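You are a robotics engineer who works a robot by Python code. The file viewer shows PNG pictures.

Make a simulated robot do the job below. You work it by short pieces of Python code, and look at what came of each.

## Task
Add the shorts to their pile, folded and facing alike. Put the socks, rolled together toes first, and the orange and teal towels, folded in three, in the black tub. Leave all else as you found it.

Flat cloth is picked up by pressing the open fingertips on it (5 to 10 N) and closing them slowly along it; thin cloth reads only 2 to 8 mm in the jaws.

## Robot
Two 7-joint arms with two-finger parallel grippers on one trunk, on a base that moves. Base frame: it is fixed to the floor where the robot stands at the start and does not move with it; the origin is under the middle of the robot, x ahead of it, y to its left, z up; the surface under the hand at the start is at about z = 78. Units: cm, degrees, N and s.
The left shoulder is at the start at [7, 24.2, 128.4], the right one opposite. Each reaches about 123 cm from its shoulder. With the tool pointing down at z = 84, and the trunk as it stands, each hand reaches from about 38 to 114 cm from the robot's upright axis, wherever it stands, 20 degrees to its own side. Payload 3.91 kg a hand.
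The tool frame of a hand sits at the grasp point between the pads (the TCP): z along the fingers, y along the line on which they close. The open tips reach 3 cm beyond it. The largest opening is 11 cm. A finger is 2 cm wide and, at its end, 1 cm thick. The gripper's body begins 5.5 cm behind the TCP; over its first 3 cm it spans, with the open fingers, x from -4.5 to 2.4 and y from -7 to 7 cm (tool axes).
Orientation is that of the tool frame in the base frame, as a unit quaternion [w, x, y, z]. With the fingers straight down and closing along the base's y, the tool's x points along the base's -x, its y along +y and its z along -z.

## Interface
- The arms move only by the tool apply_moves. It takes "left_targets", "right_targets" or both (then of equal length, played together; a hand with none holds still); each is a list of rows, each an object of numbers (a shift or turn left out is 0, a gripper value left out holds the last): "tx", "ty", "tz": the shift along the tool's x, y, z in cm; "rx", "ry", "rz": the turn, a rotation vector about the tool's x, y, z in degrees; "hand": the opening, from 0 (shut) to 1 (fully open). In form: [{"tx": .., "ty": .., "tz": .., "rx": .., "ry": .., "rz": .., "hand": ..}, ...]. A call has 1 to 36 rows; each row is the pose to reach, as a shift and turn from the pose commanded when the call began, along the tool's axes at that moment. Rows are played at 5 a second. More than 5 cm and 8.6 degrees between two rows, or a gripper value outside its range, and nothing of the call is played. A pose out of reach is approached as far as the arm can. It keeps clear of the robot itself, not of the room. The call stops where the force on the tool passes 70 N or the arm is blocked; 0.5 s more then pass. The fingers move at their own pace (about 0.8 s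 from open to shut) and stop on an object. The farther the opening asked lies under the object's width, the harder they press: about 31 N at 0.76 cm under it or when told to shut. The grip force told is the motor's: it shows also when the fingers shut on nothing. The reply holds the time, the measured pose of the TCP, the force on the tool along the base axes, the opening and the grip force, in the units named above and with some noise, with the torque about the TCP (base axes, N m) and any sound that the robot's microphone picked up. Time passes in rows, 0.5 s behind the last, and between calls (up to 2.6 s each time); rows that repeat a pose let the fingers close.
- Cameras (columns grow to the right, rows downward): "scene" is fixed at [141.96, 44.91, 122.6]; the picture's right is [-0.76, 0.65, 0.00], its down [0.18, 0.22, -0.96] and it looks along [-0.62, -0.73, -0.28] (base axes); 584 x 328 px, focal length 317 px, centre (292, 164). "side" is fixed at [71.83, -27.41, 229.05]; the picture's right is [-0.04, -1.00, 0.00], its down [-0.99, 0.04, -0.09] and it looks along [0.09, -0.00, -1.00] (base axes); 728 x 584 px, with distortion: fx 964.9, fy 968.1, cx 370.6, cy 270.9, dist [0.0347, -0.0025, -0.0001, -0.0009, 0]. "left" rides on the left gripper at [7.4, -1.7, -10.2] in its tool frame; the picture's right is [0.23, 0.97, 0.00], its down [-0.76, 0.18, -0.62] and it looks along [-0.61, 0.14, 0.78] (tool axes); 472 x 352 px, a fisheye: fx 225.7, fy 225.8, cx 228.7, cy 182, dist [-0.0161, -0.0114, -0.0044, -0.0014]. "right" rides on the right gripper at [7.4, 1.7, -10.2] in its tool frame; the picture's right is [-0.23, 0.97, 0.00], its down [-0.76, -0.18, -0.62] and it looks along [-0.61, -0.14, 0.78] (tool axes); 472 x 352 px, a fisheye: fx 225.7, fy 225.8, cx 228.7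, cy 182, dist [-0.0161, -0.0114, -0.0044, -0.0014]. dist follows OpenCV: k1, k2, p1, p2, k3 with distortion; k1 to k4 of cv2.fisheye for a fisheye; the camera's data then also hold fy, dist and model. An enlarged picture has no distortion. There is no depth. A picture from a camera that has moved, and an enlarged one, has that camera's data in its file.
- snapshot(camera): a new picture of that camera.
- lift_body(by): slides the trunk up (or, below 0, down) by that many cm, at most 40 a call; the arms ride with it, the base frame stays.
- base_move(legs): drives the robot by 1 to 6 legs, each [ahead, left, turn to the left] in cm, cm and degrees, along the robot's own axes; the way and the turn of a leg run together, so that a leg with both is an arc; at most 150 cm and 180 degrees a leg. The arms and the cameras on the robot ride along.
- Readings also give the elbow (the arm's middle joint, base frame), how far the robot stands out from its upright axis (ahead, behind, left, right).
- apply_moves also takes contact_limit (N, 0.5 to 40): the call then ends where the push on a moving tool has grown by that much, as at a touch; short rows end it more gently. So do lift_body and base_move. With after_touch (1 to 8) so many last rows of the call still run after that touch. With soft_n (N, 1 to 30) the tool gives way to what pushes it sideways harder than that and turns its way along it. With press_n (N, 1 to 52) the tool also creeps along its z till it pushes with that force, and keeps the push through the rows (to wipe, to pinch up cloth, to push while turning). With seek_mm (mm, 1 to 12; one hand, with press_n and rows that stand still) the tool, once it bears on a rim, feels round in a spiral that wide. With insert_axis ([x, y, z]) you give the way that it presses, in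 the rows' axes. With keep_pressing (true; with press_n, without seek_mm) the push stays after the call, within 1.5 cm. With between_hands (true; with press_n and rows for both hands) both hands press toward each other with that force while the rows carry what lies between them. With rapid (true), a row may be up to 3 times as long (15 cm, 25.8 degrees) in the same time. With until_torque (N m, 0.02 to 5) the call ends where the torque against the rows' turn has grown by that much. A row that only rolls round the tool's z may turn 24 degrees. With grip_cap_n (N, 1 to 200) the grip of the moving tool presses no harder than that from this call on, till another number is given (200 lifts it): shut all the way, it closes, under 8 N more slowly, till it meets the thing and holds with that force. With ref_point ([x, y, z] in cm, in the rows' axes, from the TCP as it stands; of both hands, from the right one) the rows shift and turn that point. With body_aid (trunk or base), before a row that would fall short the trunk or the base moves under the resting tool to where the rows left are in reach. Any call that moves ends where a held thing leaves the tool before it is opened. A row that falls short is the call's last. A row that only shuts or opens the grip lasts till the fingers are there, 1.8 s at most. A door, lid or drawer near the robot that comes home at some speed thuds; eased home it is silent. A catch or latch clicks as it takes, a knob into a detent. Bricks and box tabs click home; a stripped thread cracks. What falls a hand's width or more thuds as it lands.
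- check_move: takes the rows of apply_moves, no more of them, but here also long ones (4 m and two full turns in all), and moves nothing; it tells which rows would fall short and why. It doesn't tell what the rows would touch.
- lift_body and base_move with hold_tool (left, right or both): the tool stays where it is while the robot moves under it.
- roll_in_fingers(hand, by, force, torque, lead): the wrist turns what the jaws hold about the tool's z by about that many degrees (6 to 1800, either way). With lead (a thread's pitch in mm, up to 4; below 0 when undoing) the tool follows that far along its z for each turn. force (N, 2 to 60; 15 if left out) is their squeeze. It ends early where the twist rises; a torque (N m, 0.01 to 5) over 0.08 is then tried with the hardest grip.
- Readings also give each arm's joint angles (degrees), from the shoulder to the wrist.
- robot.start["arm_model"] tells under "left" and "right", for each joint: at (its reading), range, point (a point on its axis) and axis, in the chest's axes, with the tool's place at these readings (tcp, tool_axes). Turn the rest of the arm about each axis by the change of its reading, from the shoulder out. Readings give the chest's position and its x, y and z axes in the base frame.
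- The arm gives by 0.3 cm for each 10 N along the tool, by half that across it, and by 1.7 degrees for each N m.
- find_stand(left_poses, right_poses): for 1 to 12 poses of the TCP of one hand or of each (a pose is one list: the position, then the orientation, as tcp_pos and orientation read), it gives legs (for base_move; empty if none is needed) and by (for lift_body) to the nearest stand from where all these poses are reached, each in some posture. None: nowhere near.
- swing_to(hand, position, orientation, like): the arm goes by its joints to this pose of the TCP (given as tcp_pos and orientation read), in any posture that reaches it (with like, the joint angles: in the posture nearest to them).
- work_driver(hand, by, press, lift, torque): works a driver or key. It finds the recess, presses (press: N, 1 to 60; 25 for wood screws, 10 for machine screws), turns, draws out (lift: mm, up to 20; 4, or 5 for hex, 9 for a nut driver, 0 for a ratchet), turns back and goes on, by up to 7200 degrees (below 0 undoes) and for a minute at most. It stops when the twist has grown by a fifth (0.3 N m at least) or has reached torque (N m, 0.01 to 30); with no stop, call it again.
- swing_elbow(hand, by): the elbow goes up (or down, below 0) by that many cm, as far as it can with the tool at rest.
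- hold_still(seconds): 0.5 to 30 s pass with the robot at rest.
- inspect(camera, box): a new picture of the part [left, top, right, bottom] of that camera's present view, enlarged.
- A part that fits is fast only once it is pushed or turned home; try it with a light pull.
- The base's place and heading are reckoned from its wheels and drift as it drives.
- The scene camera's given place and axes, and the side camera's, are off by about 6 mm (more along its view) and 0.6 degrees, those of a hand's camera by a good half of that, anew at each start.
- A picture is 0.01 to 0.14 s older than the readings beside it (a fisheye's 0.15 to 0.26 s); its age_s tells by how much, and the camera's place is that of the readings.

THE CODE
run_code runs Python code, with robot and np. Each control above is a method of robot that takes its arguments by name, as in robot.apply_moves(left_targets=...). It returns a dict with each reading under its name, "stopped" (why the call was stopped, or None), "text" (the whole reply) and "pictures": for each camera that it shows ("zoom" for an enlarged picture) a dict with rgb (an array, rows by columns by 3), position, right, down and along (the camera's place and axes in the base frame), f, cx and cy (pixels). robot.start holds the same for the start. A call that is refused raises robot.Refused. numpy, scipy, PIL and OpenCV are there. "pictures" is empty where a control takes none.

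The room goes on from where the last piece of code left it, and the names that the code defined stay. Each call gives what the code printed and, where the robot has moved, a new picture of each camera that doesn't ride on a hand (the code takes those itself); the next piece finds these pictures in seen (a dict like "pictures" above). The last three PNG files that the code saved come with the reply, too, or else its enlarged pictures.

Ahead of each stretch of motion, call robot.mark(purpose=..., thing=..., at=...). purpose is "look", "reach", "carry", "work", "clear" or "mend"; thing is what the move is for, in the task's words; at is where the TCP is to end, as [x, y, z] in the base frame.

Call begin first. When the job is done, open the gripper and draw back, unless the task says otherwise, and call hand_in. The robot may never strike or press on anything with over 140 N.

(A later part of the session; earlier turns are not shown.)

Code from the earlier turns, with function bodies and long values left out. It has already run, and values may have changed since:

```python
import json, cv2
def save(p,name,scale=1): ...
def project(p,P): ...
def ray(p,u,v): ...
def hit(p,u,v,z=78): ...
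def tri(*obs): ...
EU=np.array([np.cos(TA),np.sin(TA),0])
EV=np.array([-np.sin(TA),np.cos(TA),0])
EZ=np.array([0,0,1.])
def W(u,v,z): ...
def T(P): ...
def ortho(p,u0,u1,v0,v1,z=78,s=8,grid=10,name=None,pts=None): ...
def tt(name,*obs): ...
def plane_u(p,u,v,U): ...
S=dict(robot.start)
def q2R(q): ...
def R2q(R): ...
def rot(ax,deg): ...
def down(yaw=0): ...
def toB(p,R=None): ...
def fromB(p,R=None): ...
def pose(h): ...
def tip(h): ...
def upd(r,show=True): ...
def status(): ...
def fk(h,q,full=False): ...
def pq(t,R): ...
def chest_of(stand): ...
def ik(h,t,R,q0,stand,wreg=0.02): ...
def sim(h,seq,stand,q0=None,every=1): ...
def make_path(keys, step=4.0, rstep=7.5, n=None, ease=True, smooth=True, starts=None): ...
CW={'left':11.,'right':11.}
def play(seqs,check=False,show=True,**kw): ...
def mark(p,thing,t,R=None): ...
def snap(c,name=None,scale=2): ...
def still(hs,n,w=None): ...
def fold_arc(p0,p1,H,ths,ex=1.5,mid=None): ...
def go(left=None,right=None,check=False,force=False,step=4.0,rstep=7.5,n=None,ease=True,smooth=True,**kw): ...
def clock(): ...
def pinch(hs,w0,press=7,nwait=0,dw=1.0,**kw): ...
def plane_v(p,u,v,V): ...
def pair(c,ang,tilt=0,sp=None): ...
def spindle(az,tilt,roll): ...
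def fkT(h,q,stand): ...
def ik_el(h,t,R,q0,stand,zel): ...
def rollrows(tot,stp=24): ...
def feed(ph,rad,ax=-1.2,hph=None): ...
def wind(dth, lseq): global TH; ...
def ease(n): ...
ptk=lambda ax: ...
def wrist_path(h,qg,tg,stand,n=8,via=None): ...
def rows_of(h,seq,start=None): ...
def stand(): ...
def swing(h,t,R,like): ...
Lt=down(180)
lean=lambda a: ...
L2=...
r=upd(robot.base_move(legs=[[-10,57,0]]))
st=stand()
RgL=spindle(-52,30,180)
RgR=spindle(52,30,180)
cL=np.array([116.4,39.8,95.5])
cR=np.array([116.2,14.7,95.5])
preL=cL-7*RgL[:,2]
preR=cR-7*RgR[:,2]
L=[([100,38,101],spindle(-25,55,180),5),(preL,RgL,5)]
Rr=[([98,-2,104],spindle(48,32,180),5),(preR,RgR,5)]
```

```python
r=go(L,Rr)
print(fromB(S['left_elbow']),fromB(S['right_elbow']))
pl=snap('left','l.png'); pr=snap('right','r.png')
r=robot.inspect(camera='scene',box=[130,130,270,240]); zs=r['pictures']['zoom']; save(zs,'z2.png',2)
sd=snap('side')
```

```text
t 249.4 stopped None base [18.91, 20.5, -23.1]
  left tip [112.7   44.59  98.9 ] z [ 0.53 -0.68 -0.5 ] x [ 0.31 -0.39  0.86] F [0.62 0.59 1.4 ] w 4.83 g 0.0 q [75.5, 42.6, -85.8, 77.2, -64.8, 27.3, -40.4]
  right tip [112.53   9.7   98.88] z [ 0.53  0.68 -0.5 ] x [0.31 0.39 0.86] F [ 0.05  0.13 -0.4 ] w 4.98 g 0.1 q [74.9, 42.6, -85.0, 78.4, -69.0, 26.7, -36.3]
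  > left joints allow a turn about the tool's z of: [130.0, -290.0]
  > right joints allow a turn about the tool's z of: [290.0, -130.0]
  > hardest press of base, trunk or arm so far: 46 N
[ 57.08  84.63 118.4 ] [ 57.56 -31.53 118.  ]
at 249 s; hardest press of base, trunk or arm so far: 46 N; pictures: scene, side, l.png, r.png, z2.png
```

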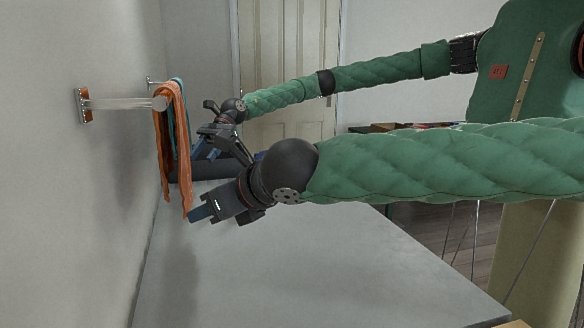

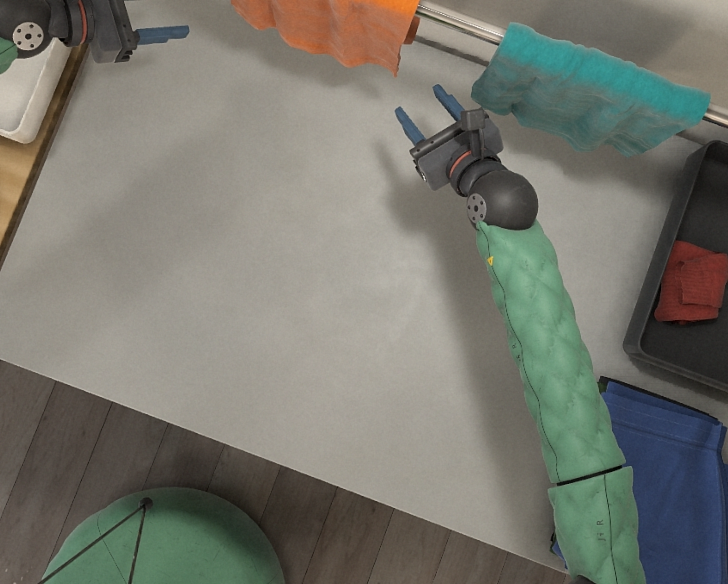

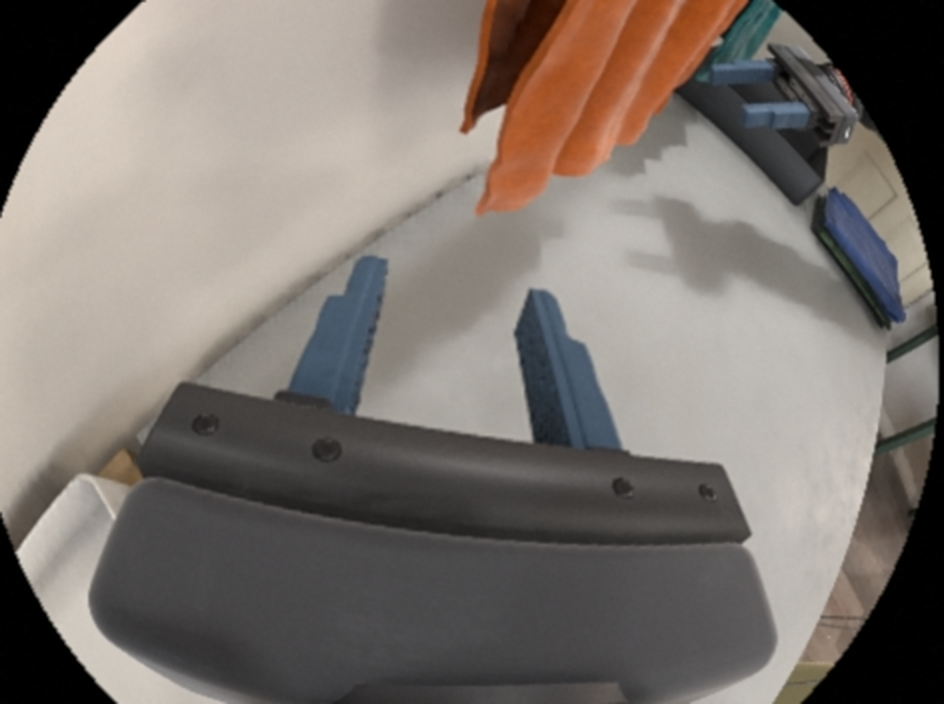

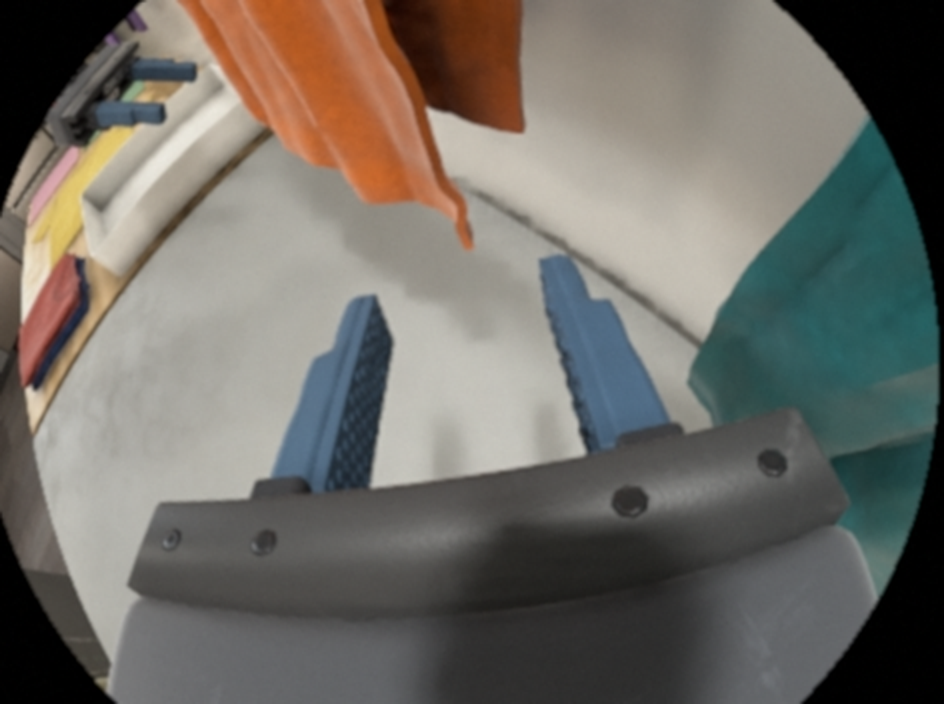

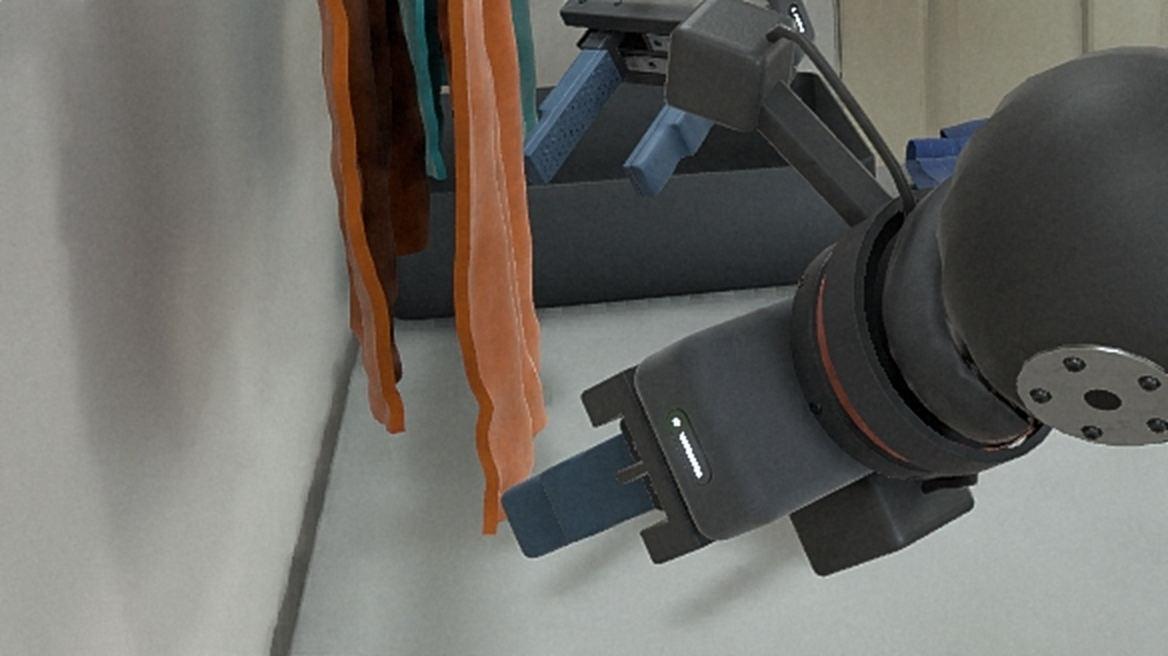

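```python
tt('L front',(pl,479/2,214/2),(zs,489/2,533/2))
tt('L back',(pl,463/2,132/2),(zs,397/2,432/2))
tt('R front',(pr,469/2,248/2),(sd,396,76))
tt('R back',(pr,523/2,132/2),(sd,414,44))
def fingertips(h):
    R=pose(h)[1]; w=S[h+'_grip_width']; return [tip(h)+s*(w/2+0.5)*R[:,1] for s in (-1,1)]
for h in ('left','right'):
    for f in fingertips(h): print(h,f,'side',project(sd,toB(f)),'scenezoom',project(zs,toB(f))*2)
```

```text
L front [116.31  38.29  95.12] [0.01, 0.01]
L back [118.68  38.17  98.85] [0.05, 0.05]
R front [116.48  14.59  92.65] [0.05, 0.05]
R back [119.87  13.26  98.9 ] [0.18, 0.18]
left [115.    46.38  98.89] side [179.17  -8.76] scenezoom [518.05 528.63]
left [110.4   42.8   98.92] side [190.87  30.65] scenezoom [677.58 457.94]
right [110.18  11.55  98.89] side [401.8  112.11] scenezoom [636.2 188. ]
right [114.88   7.85  98.87] side [438.98  90.16] scenezoom [528.83 175.62]
at 249 s; hardest press of base, trunk or arm so far: 46 N; pictures: none, as the robot has not moved
```

```python
gL=np.array([116.3,38.3,97.5])+3.3*RgL[:,2]; gR=np.array([116.3,14.3,95.6])+3.3*RgR[:,2]
mark('reach','orange towel',gR,RgR)
r=go([(gL-5*RgL[:,2],RgL,4.5),(gL,RgL)],[(gR-5*RgR[:,2],RgR,4.5),(gR,RgR)],step=2.2)
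pl=snap('left','l0.png'); pr=snap('right','r0.png')
def close(hs,ws=(2.5,0)):
    r=upd(robot.apply_moves(**{h+'_targets':[{'hand':w/11} for w in ws] for h in hs},grip_cap_n=200))
    for h in hs: CW[h]=0
    return r
r=close(['left','right'])
pl=snap('left','l.png'); pr=snap('right','r.png')
r=robot.inspect(camera='scene',box=[130,130,270,240]); zs=r['pictures']['zoom']; save(zs,'z2.png',2)
```

```text
t 251.9 stopped None base [18.91, 20.5, -23.1]
  left tip [118.12  35.99  95.84] z [ 0.53 -0.69 -0.5 ] x [ 0.31 -0.39  0.87] F [1.14 0.38 1.5 ] w 4.52 g 0.2 q [74.2, 31.6, -84.8, 66.1, -65.2, 26.5, -42.2]
  right tip [118.08  16.63  94.05] z [ 0.53  0.68 -0.5 ] x [0.3  0.4  0.87] F [ 0.29  0.34 -0.4 ] w 4.41 g 0.0 q [71.9, 31.8, -82.6, 65.7, -67.6, 26.8, -42.3]
  > left joints allow a turn about the tool's z of: [130.0, -290.0]
  > right joints allow a turn about the tool's z of: [290.0, -130.0]
  > hardest press of base, trunk or arm so far: 46 N
t 258.3 stopped None base [18.91, 20.5, -23.1]
  left tip [118.08  36.08  95.87] z [ 0.54 -0.68 -0.5 ] x [ 0.31 -0.39  0.87] F [0.63 0.82 1.4 ] w 0.3 g 31.0 q [74.4, 31.7, -85.3, 66.3, -65.7, 26.2, -41.4]
  right tip [118.08  16.62  94.08] z [ 0.53  0.68 -0.5 ] x [0.3  0.4  0.87] F [ 0.71 -0.13 -0.4 ] w 0.3 g 31.0 q [71.8, 31.8, -82.3, 65.6, -67.4, 27.1, -42.5]
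  > left joints allow a turn about the tool's z of: [130.0, -290.0]
  > right joints allow a turn about the tool's z of: [290.0, -130.0]
  > hardest press of base, trunk or arm so far: 46 N
at 259 s; hardest press of base, trunk or arm so far: 46 N; pictures: scene, side, l.png, r.png, z2.png
```

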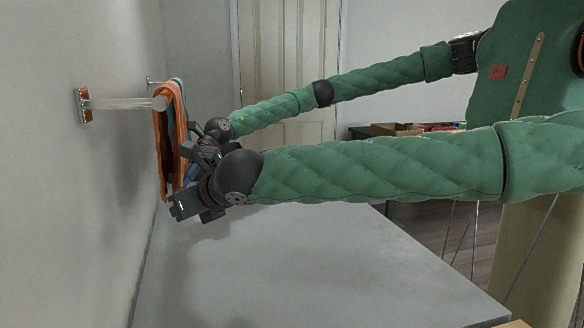

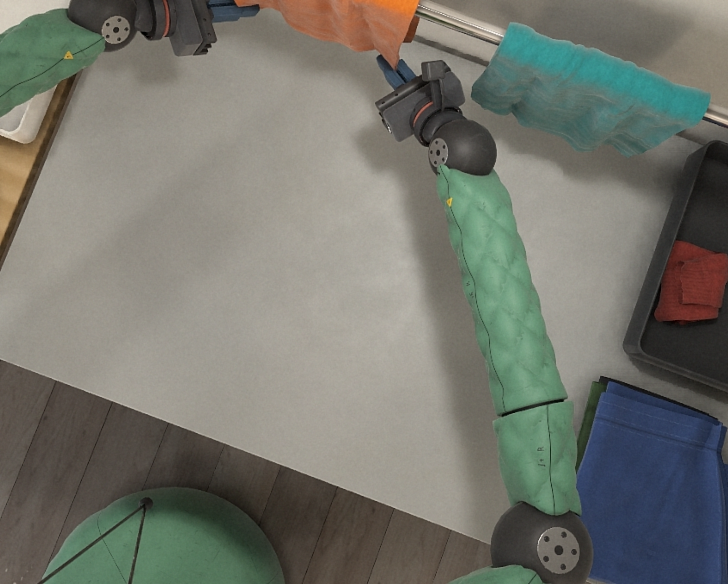

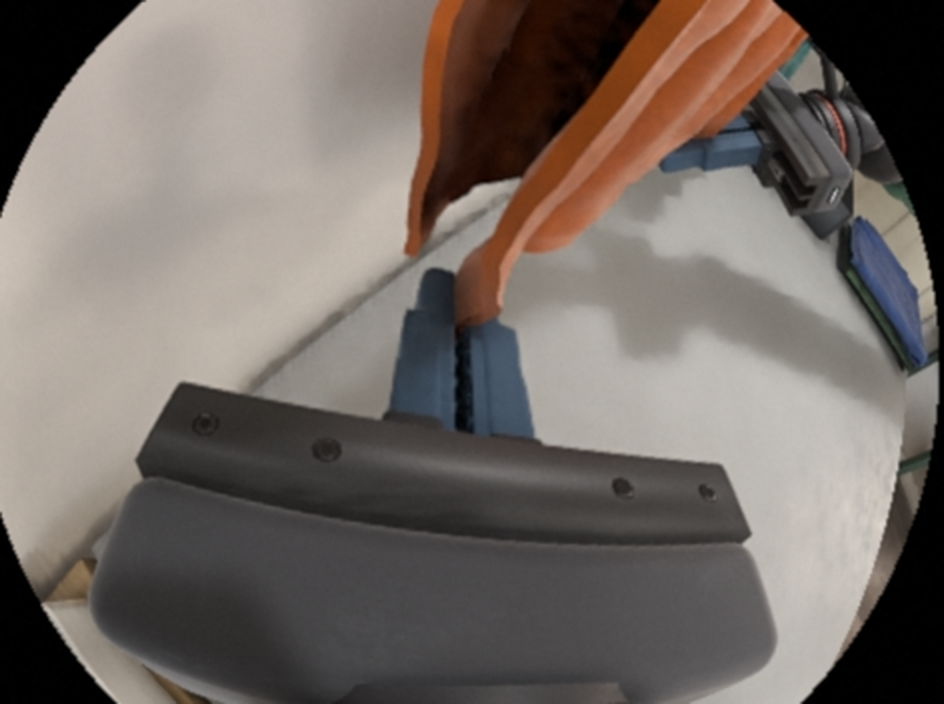

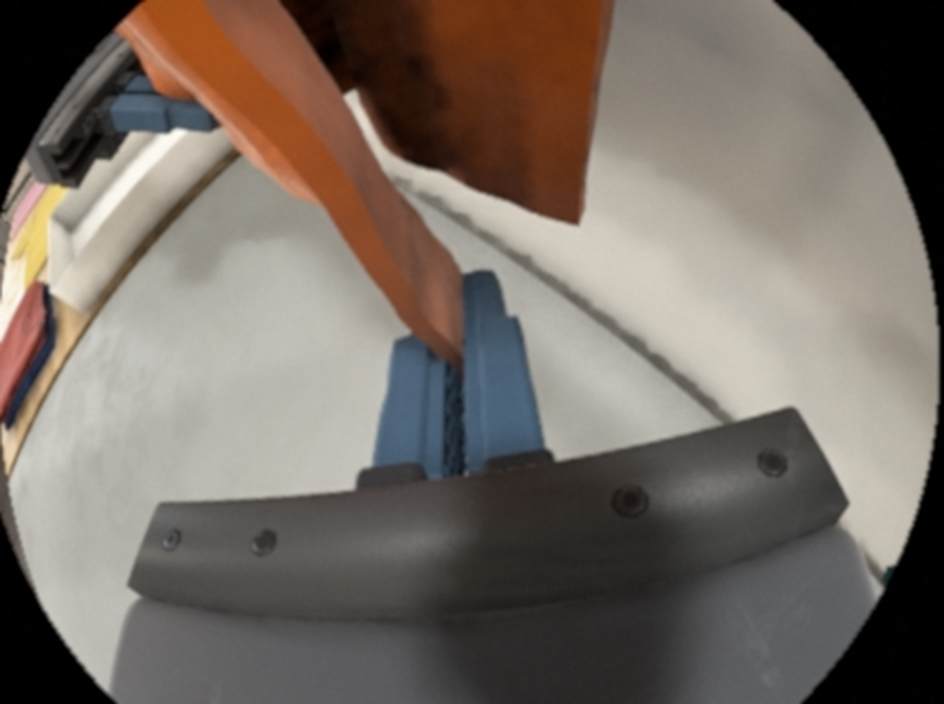

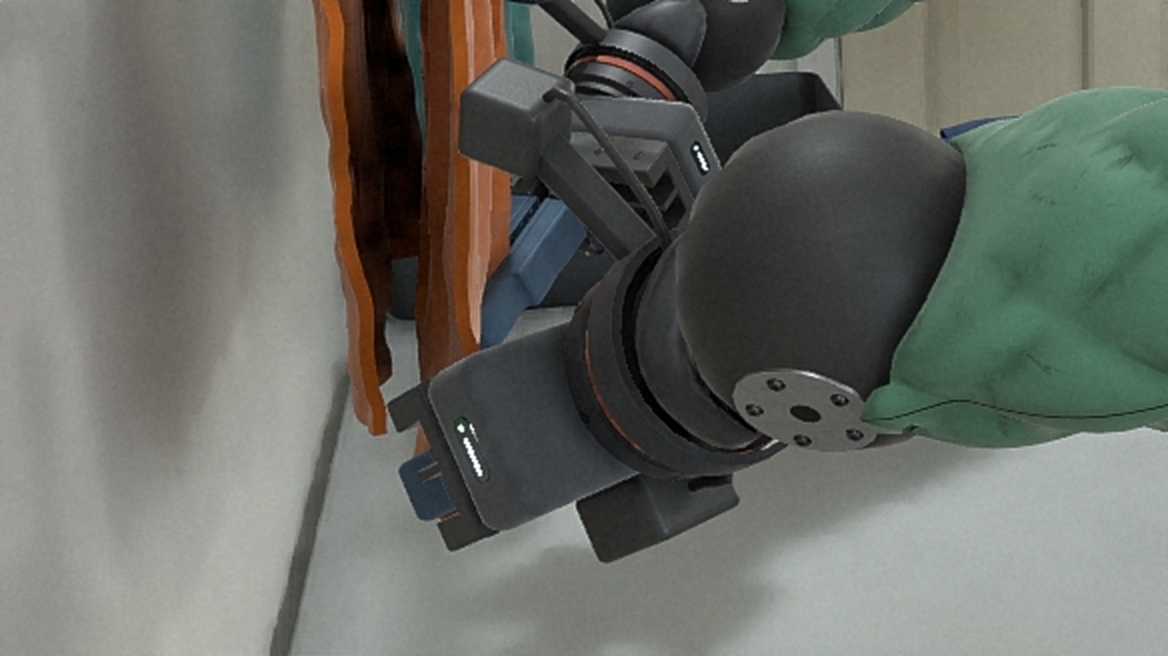

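```python
status()
for c in ('scene','side','left','right'):
    try:
        snap(c, c+'.png')
    except Exception as e:
        print(c,e)
```

```text
t 258.3 stopped None base [18.91, 20.5, -23.1]
  left tip [118.08  36.08  95.87] z [ 0.54 -0.68 -0.5 ] x [ 0.31 -0.39  0.87] F [0.63 0.82 1.4 ] w 0.3 g 31.0 q [74.4, 31.7, -85.3, 66.3, -65.7, 26.2, -41.4]
  right tip [118.08  16.62  94.08] z [ 0.53  0.68 -0.5 ] x [0.3  0.4  0.87] F [ 0.71 -0.13 -0.4 ] w 0.3 g 31.0 q [71.8, 31.8, -82.3, 65.6, -67.4, 27.1, -42.5]
  > left joints allow a turn about the tool's z of: [130.0, -290.0]
  > right joints allow a turn about the tool's z of: [290.0, -130.0]
  > hardest press of base, trunk or arm so far: 46 N
at 259 s; hardest press of base, trunk or arm so far: 46 N; pictures: side.png, left.png, right.png
```

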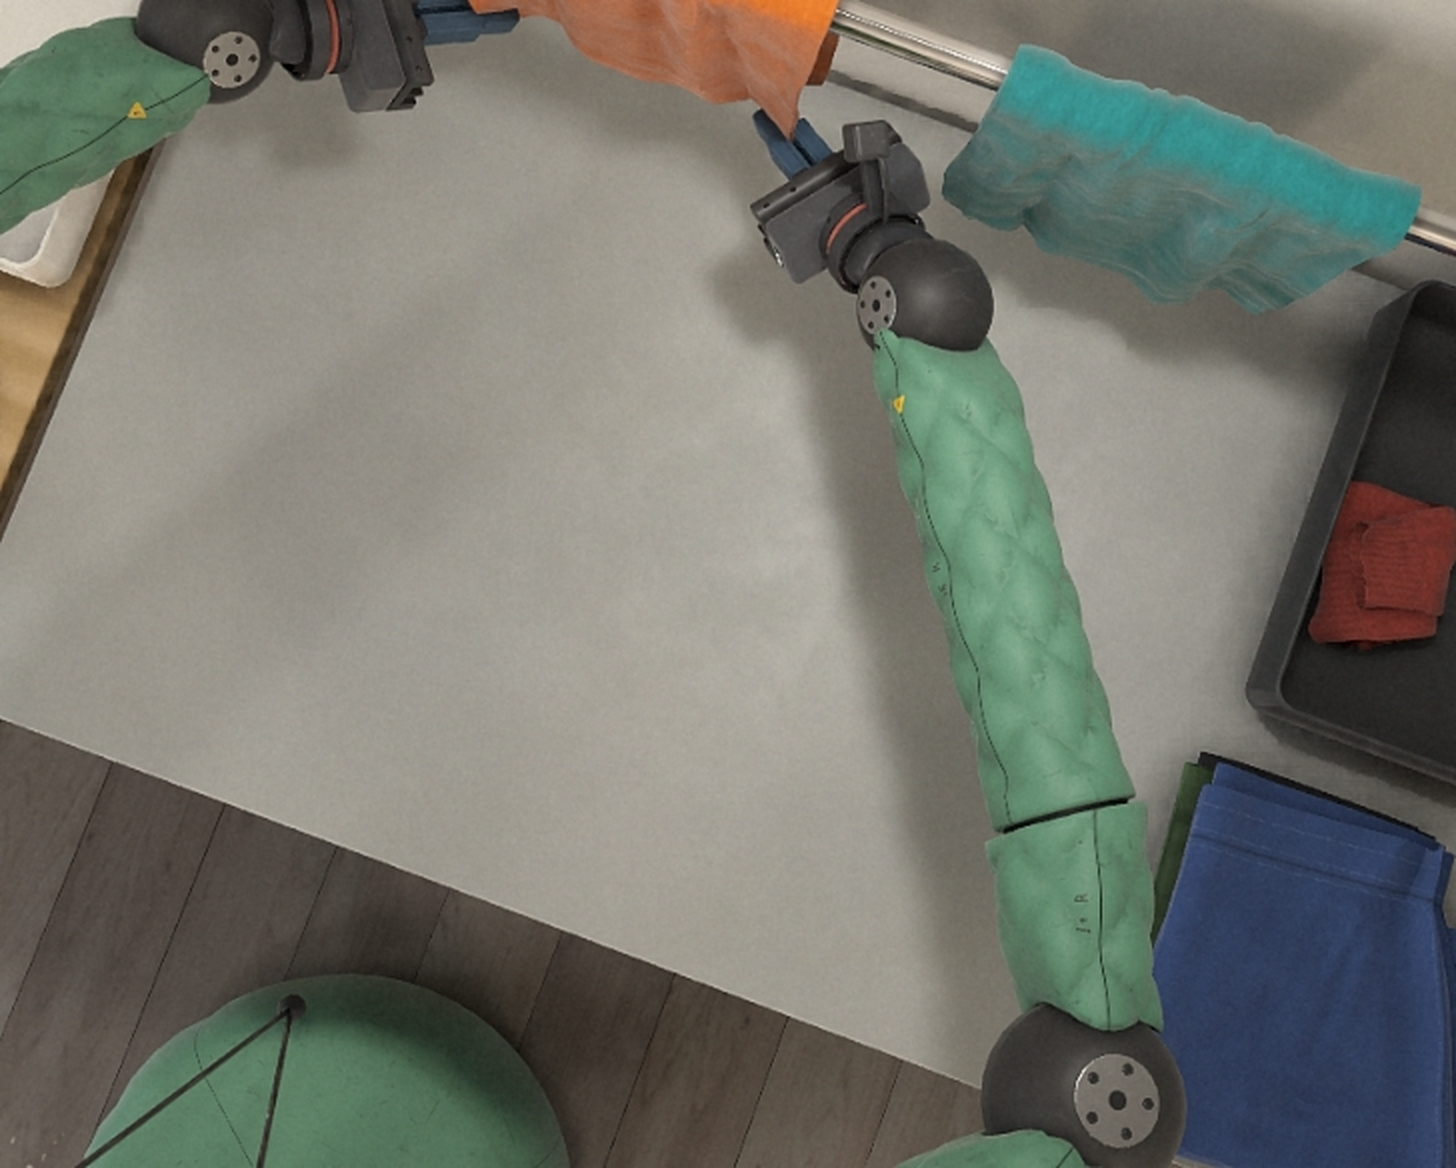

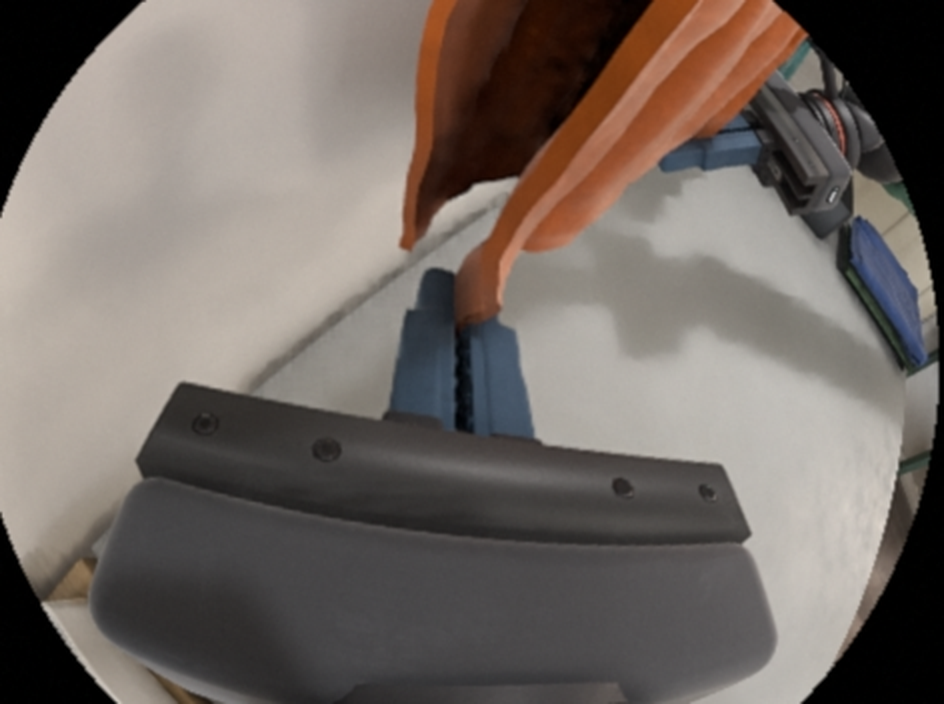

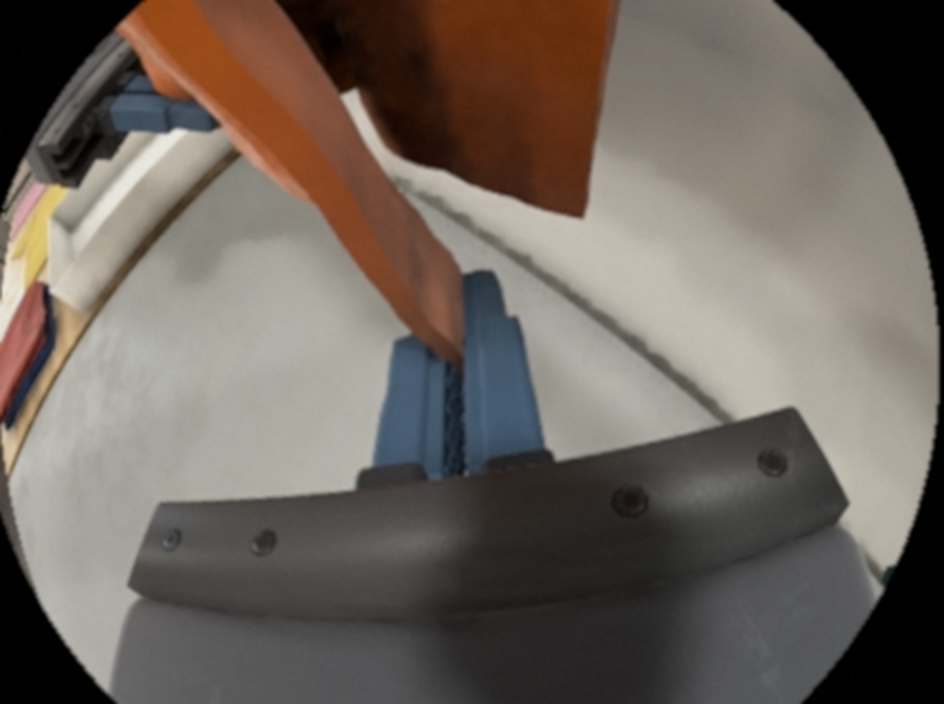

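```python
VC=26.35
def hp(u,z,sp,a,vc=None,w=None):
    vc=VC if vc is None else vc
    L=(np.array([u,vc+sp/2,z]),rot('v',a)@RgL); R=(np.array([u,vc-sp/2,z]),rot('v',a)@RgR)
    return L,R
ks=[hp(104,100,21,15),hp(92,111,22,40),hp(72,116,22.5,60)]
go(left=[k[0] for k in ks],right=[k[1] for k in ks],check=True)
print(stand())
```

```text
rows 15 every row is in reach
(np.float64(9.21320821367108), np.float64(26.324036438425313), 0.29999999999999716, 128.67)
at 259 s; hardest press of base, trunk or arm so far: 46 N; pictures: scene, side
```

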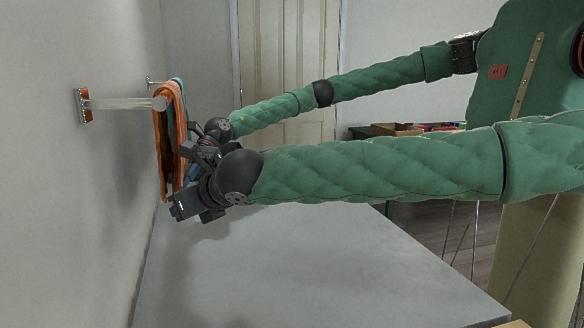

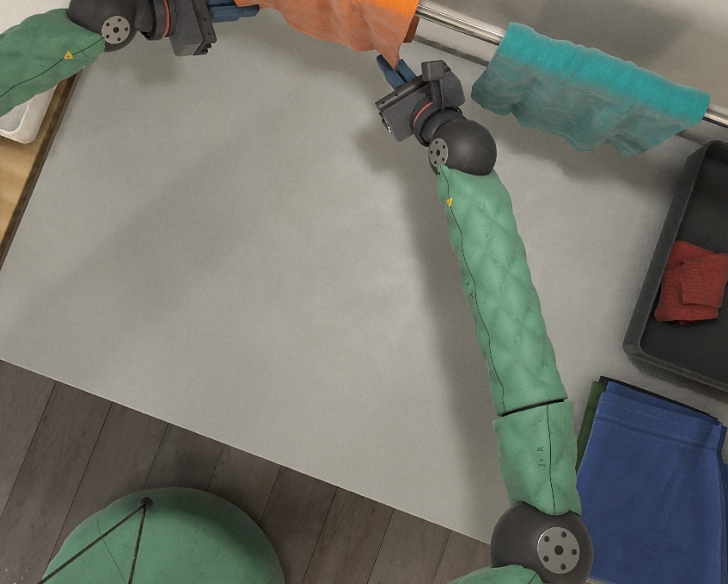

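```python
ks=[hp(104,100,21,15),hp(92,111,22,40),hp(72,116,22.5,60),hp(64,130,22.5,60),hp(95,98,22.5,60),hp(79,81,22.5,60)]
sq=make_path({'left':[k[0] for k in ks],'right':[k[1] for k in ks]})
for h in ('left','right'): sim(h,sq[h],stand(),every=3)
```

```text
left 0 [117.  36.  96.] [ 75.  32. -86.  66. -66.  27. -40.] err 0.0 0.0 elbow [ 63.  76. 116.]
left 3 [108.  37.  98.] [ 81.  40. -94.  82. -71.  29. -21.] err 0.0 0.0 elbow [ 60.  82. 121.]
left 6 [ 99.  37. 104.] [ 87.  45. -96.  93. -69.  39.  -6.] err 0.0 0.0 elbow [ 57.  86. 126.]
left 9 [ 92.  37. 111.] [ 92.  48. -94.  99. -61.  52.   5.] err 0.0 0.0 elbow [ 55.  89. 130.]
left 12 [ 81.  38. 114.] [ 95.  54. -94. 111. -58.  56.  16.] err 0.0 0.0 elbow [ 51.  92. 131.]
left 15 [ 71.  38. 117.] [ 96.  58. -93. 120. -53.  59.  25.] err 0.0 0.0 elbow [ 48.  95. 132.]
left 18 [ 65.  38. 128.] [104.  61. -87. 126. -47.  63.  33.] err 0.0 0.0 elbow [ 45.  96. 136.]
left 21 [ 65.  38. 129.] [104.  60. -86. 125. -47.  64.  34.] err 0.0 0.0 elbow [ 46.  96. 136.]
left 24 [ 73.  38. 123.] [ 99.  57. -89. 117. -50.  64.  27.] err 0.0 0.0 elbow [ 49.  94. 133.]
left 27 [ 84.  38. 114.] [ 92.  50. -90. 103. -52.  64.  17.] err 0.0 0.0 elbow [ 54.  90. 129.]
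left 30 [ 92.  38. 105.] [ 85.  43. -91.  88. -53.  65.   6.] err 0.0 0.0 elbow [ 58.  85. 125.]
left 33 [95. 38. 96.] [ 80.  40. -91.  82. -54.  64.   1.] err 0.0 0.0 elbow [ 60.  83. 120.]
left 36 [90. 38. 89.] [ 74.  43. -93.  88. -57.  58.   0.] err 0.0 0.0 elbow [ 57.  85. 117.]
left 39 [80. 38. 82.] [ 69.  48. -95.  98. -63.  50.   3.] err 0.0 0.0 elbow [ 53.  88. 114.]
left 40 [79. 38. 81.] [ 68.  48. -95.  99. -64.  49.   3.] err 0.0 0.0 elbow [ 52.  89. 114.]
right 0 [117.  17.  94.] [ 72.  32. -83.  66. -67.  28. -41.] err 0.0 0.0 elbow [ 63. -23. 114.]
right 3 [108.  16.  98.] [ 78.  40. -91.  82. -73.  30. -20.] err 0.0 0.0 elbow [ 60. -30. 120.]
right 6 [ 99.  16. 104.] [ 85.  46. -93.  93. -71.  40.  -5.] err 0.0 0.0 elbow [ 57. -34. 125.]
right 9 [ 92.  15. 111.] [ 90.  49. -91. 100. -63.  53.   6.] err 0.0 0.0 elbow [ 55. -36. 129.]
right 12 [ 81.  15. 114.] [ 92.  55. -91. 111. -59.  57.  17.] err 0.0 0.0 elbow [ 51. -40. 130.]
right 15 [ 71.  15. 117.] [ 94.  59. -90. 121. -54.  60.  26.] err 0.0 0.0 elbow [ 48. -42. 131.]
right 18 [ 65.  15. 128.] [101.  62. -85. 126. -48.  64.  34.] err 0.0 0.0 elbow [ 46. -44. 135.]
right 21 [ 65.  15. 129.] [102.  61. -84. 125. -47.  65.  35.] err 0.0 0.0 elbow [ 46. -43. 135.]
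right 24 [ 73.  15. 123.] [ 97.  57. -86. 117. -50.  65.  27.] err 0.0 0.0 elbow [ 49. -41. 133.]
right 27 [ 84.  15. 114.] [ 90.  51. -88. 103. -53.  65.  17.] err 0.0 0.0 elbow [ 54. -37. 129.]
right 30 [ 92.  15. 105.] [ 84.  44. -89.  89. -53.  65.   7.] err 0.0 0.0 elbow [ 58. -33. 124.]
right 33 [95. 15. 96.] [ 78.  41. -90.  82. -54.  64.   1.] err 0.0 0.0 elbow [ 59. -30. 120.]
right 36 [90. 15. 89.] [ 73.  44. -91.  88. -58.  58.   1.] err 0.0 0.0 elbow [ 57. -32. 117.]
right 39 [80. 15. 82.] [ 68.  48. -94.  98. -63.  50.   3.] err 0.0 0.0 elbow [ 53. -36. 114.]
right 40 [79. 15. 81.] [ 67.  49. -94.  99. -64.  49.   3.] err 0.0 0.0 elbow [ 52. -36. 114.]
at 259 s; hardest press of base, trunk or arm so far: 46 N; pictures: none, as the robot has not moved
```

```python
p=snap('right')
print(T(np.array(p['position'])))
# panorama toward +v from the right hand camera
def view(p,az,el,f=250,W=700,H=600,name='v.png'):
    a=np.array([np.cos(np.radians(az))*np.cos(np.radians(el)),np.sin(np.radians(az))*np.cos(np.radians(el)),np.sin(np.radians(el))])
    r=np.cross(a,[0,0,1.]); r/=np.linalg.norm(r); d=np.cross(a,r)
    X,Y=np.meshgrid((np.arange(W)-W/2)/f,(np.arange(H)-H/2)/f)
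    D=a+X[...,None]*r+Y[...,None]*d
    P=np.array(p['position'])+100*(D[...,0:1]*EU+D[...,1:2]*EV+D[...,2:3]*EZ)
    q=project(p,P).astype(np.float32)
    im=cv2.remap(np.ascontiguousarray(p['rgb']).astype(np.uint8),q[...,0],q[...,1],cv2.INTER_CUBIC); save(im,name)
view(p,110,-15,f=400,name='v1.png')
for k in ('left','right'):
    try:
        save(robot.start['pictures'][k],'st_'+k+'.png',2)
    except Exception as e: print(e)
```

```text
[114.59   9.39 107.02]
at 259 s; hardest press of base, trunk or arm so far: 46 N; pictures: v1.png, st_left.png, st_right.png
```

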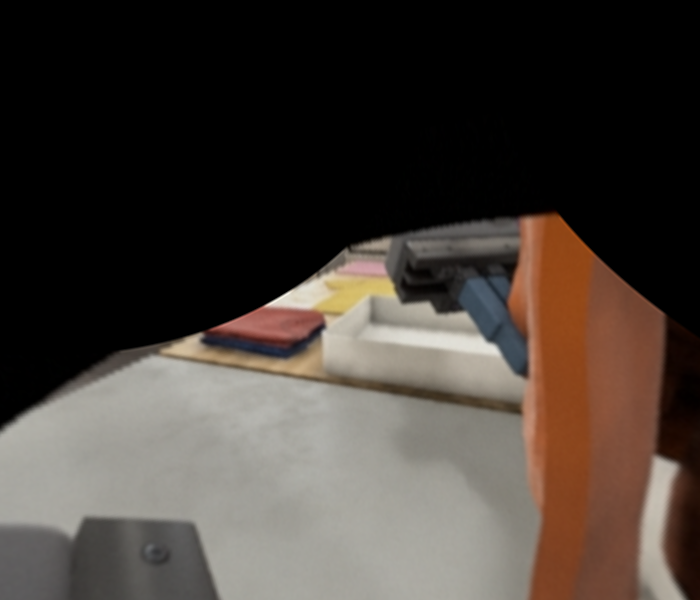

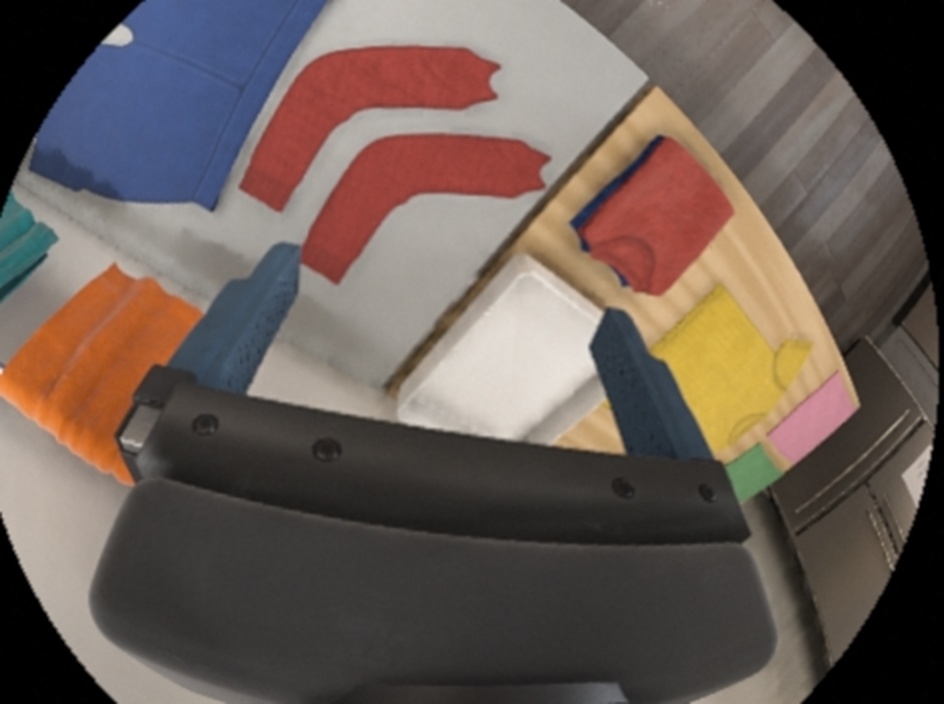

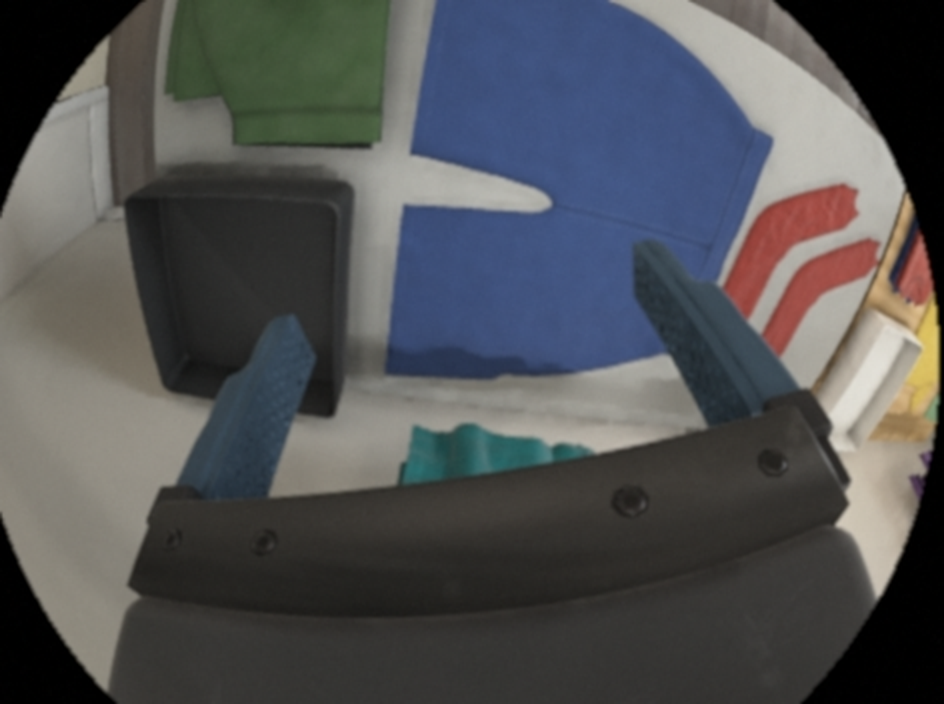

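```python
ks=[hp(104,100,21,15),hp(92,111,22,40),hp(70,117,22.5,60)]
mark('carry','orange towel',ks[-1][0][0],ks[-1][0][1])
go(left=[k[0] for k in ks],right=[k[1] for k in ks],step=3.0)
snap('left','l.png');snap('right','r.png')
```

```text
t 263.2 stopped None base [18.91, 20.5, -23.1]
  left tip [ 69.83  37.39 117.03] z [-0.17 -0.68 -0.71] x [ 0.9  -0.39  0.17] F [-0.69 -5.96 -0.1 ] w 0.3 g 30.2 q [103.6, 58.8, -100.6, 122.8, -50.0, 55.3, 23.6]
  right tip [ 69.81  15.45 116.91] z [-0.16  0.68 -0.72] x [0.9  0.4  0.17] F [ 0.07  6.13 -0.8 ] w 0.3 g 30.8 q [99.2, 59.6, -95.4, 123.2, -52.7, 57.2, 26.1]
  > left joints allow a turn about the tool's z of: [210.0, -180.0]
  > right joints allow a turn about the tool's z of: [180.0, -210.0]
  > hardest press of base, trunk or arm so far: 46 N
at 263 s; hardest press of base, trunk or arm so far: 46 N; pictures: scene, side, l.png, r.png
```

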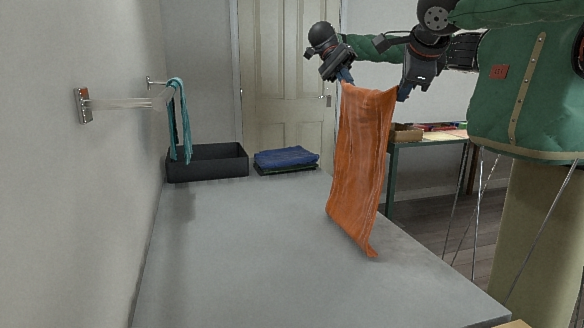

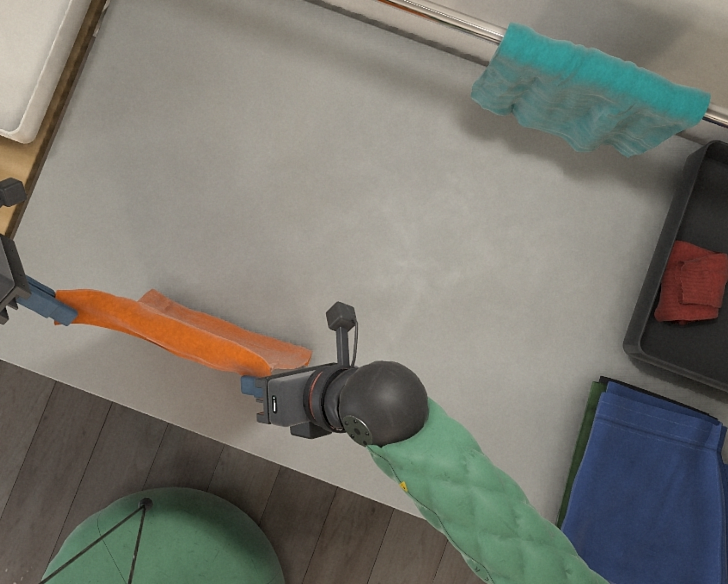

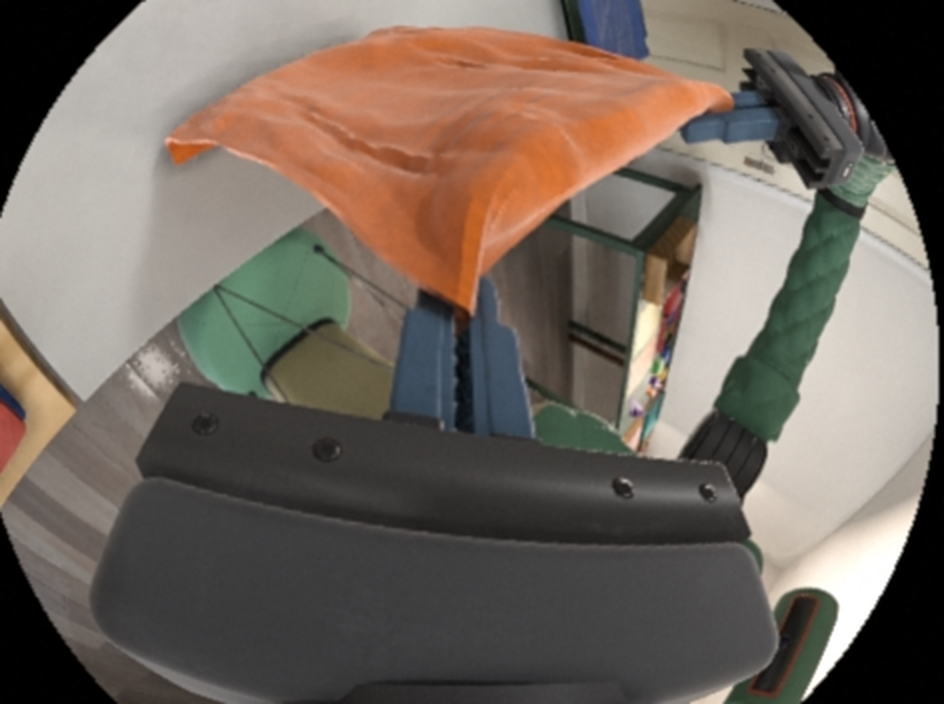

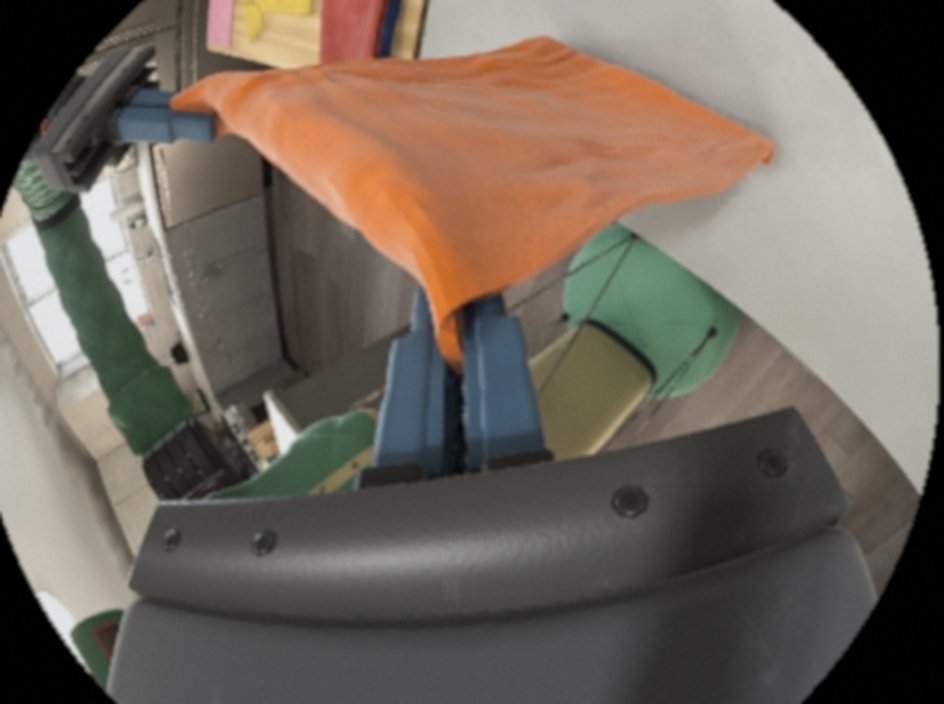

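```python
z1=robot.inspect(camera='scene',box=[290,60,450,280])['pictures']['zoom']; save(z1,'z1.png')
z2=robot.inspect(camera='side',box=[20,250,350,420])['pictures']['zoom']; save(z2,'z2.png')
print(z1['rgb'].shape,z2['rgb'].shape)
```

```text
(328, 584, 3) (581, 728, 3)
at 266 s; hardest press of base, trunk or arm so far: 46 N; pictures: z1.png, z2.png
```

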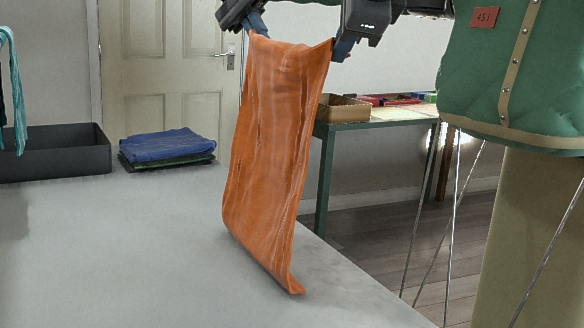

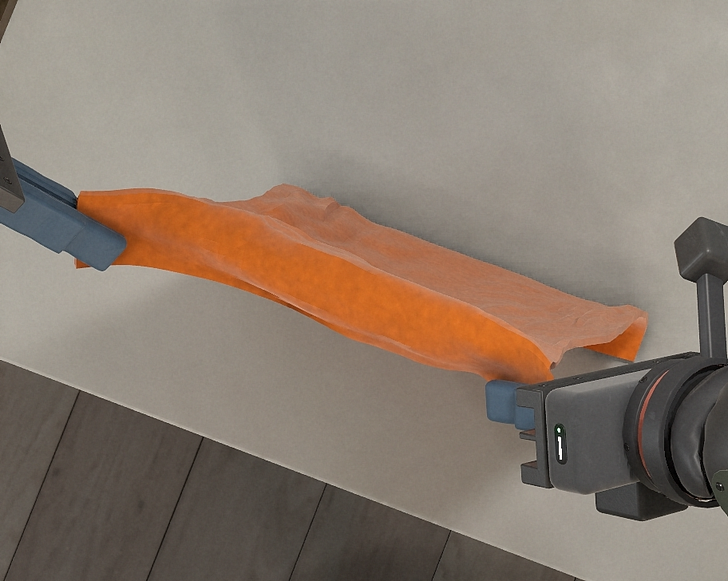

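```python
for nm,(p,x,y,z) in dict(Rlip=(z2,634,361,78.3),Rbend=(z2,646,320,80),Lbend=(z2,281,185,80),Llip=(z1,303,292,78.3),Lb=(z1,291,292,78.3),Rb=(z1,225,222,79)).items():
    print(nm,T(hit(p,x,y,z)))
l=snap('left'); r_=snap('right')
tt('Lcorner bottom',(z1,303,292),(l,178/2,163/2))
tt('Rcorner bottom',(z2,634,361),(r_,770/2,165/2))
tt('L top corner',(z2,78,266),(z1,334,40))
tt('L top edge in jaws',(z2,79,193),(l,470/2,313/2))
z3=robot.inspect(camera='scene',box=[310,190,400,270])['pictures']['zoom']; save(z3,'z3.png',2)
z4=robot.inspect(camera='scene',box=[320,60,430,130])['pictures']['zoom']; save(z4,'z4.png',2)
```

```text
Rlip [72.6  12.24 78.3 ]
Rbend [75.59 12.39 80.  ]
Lbend [75.24 39.6  80.  ]
Llip [72.01 37.19 78.3 ]
Lb [73.93 36.62 78.3 ]
Rb [74.35  8.81 79.  ]
Lcorner bottom [72.07 37.83 78.66] [0.31, 0.31]
Rcorner bottom [72.27 12.54 67.02] [0.37, 0.37]
L top corner [ 69.12  37.34 119.56] [1.24, 1.24]
L top edge in jaws [ 71.69  39.32 119.76] [0.16, 0.16]
at 267 s; hardest press of base, trunk or arm so far: 46 N; pictures: z3.png, z4.png
```

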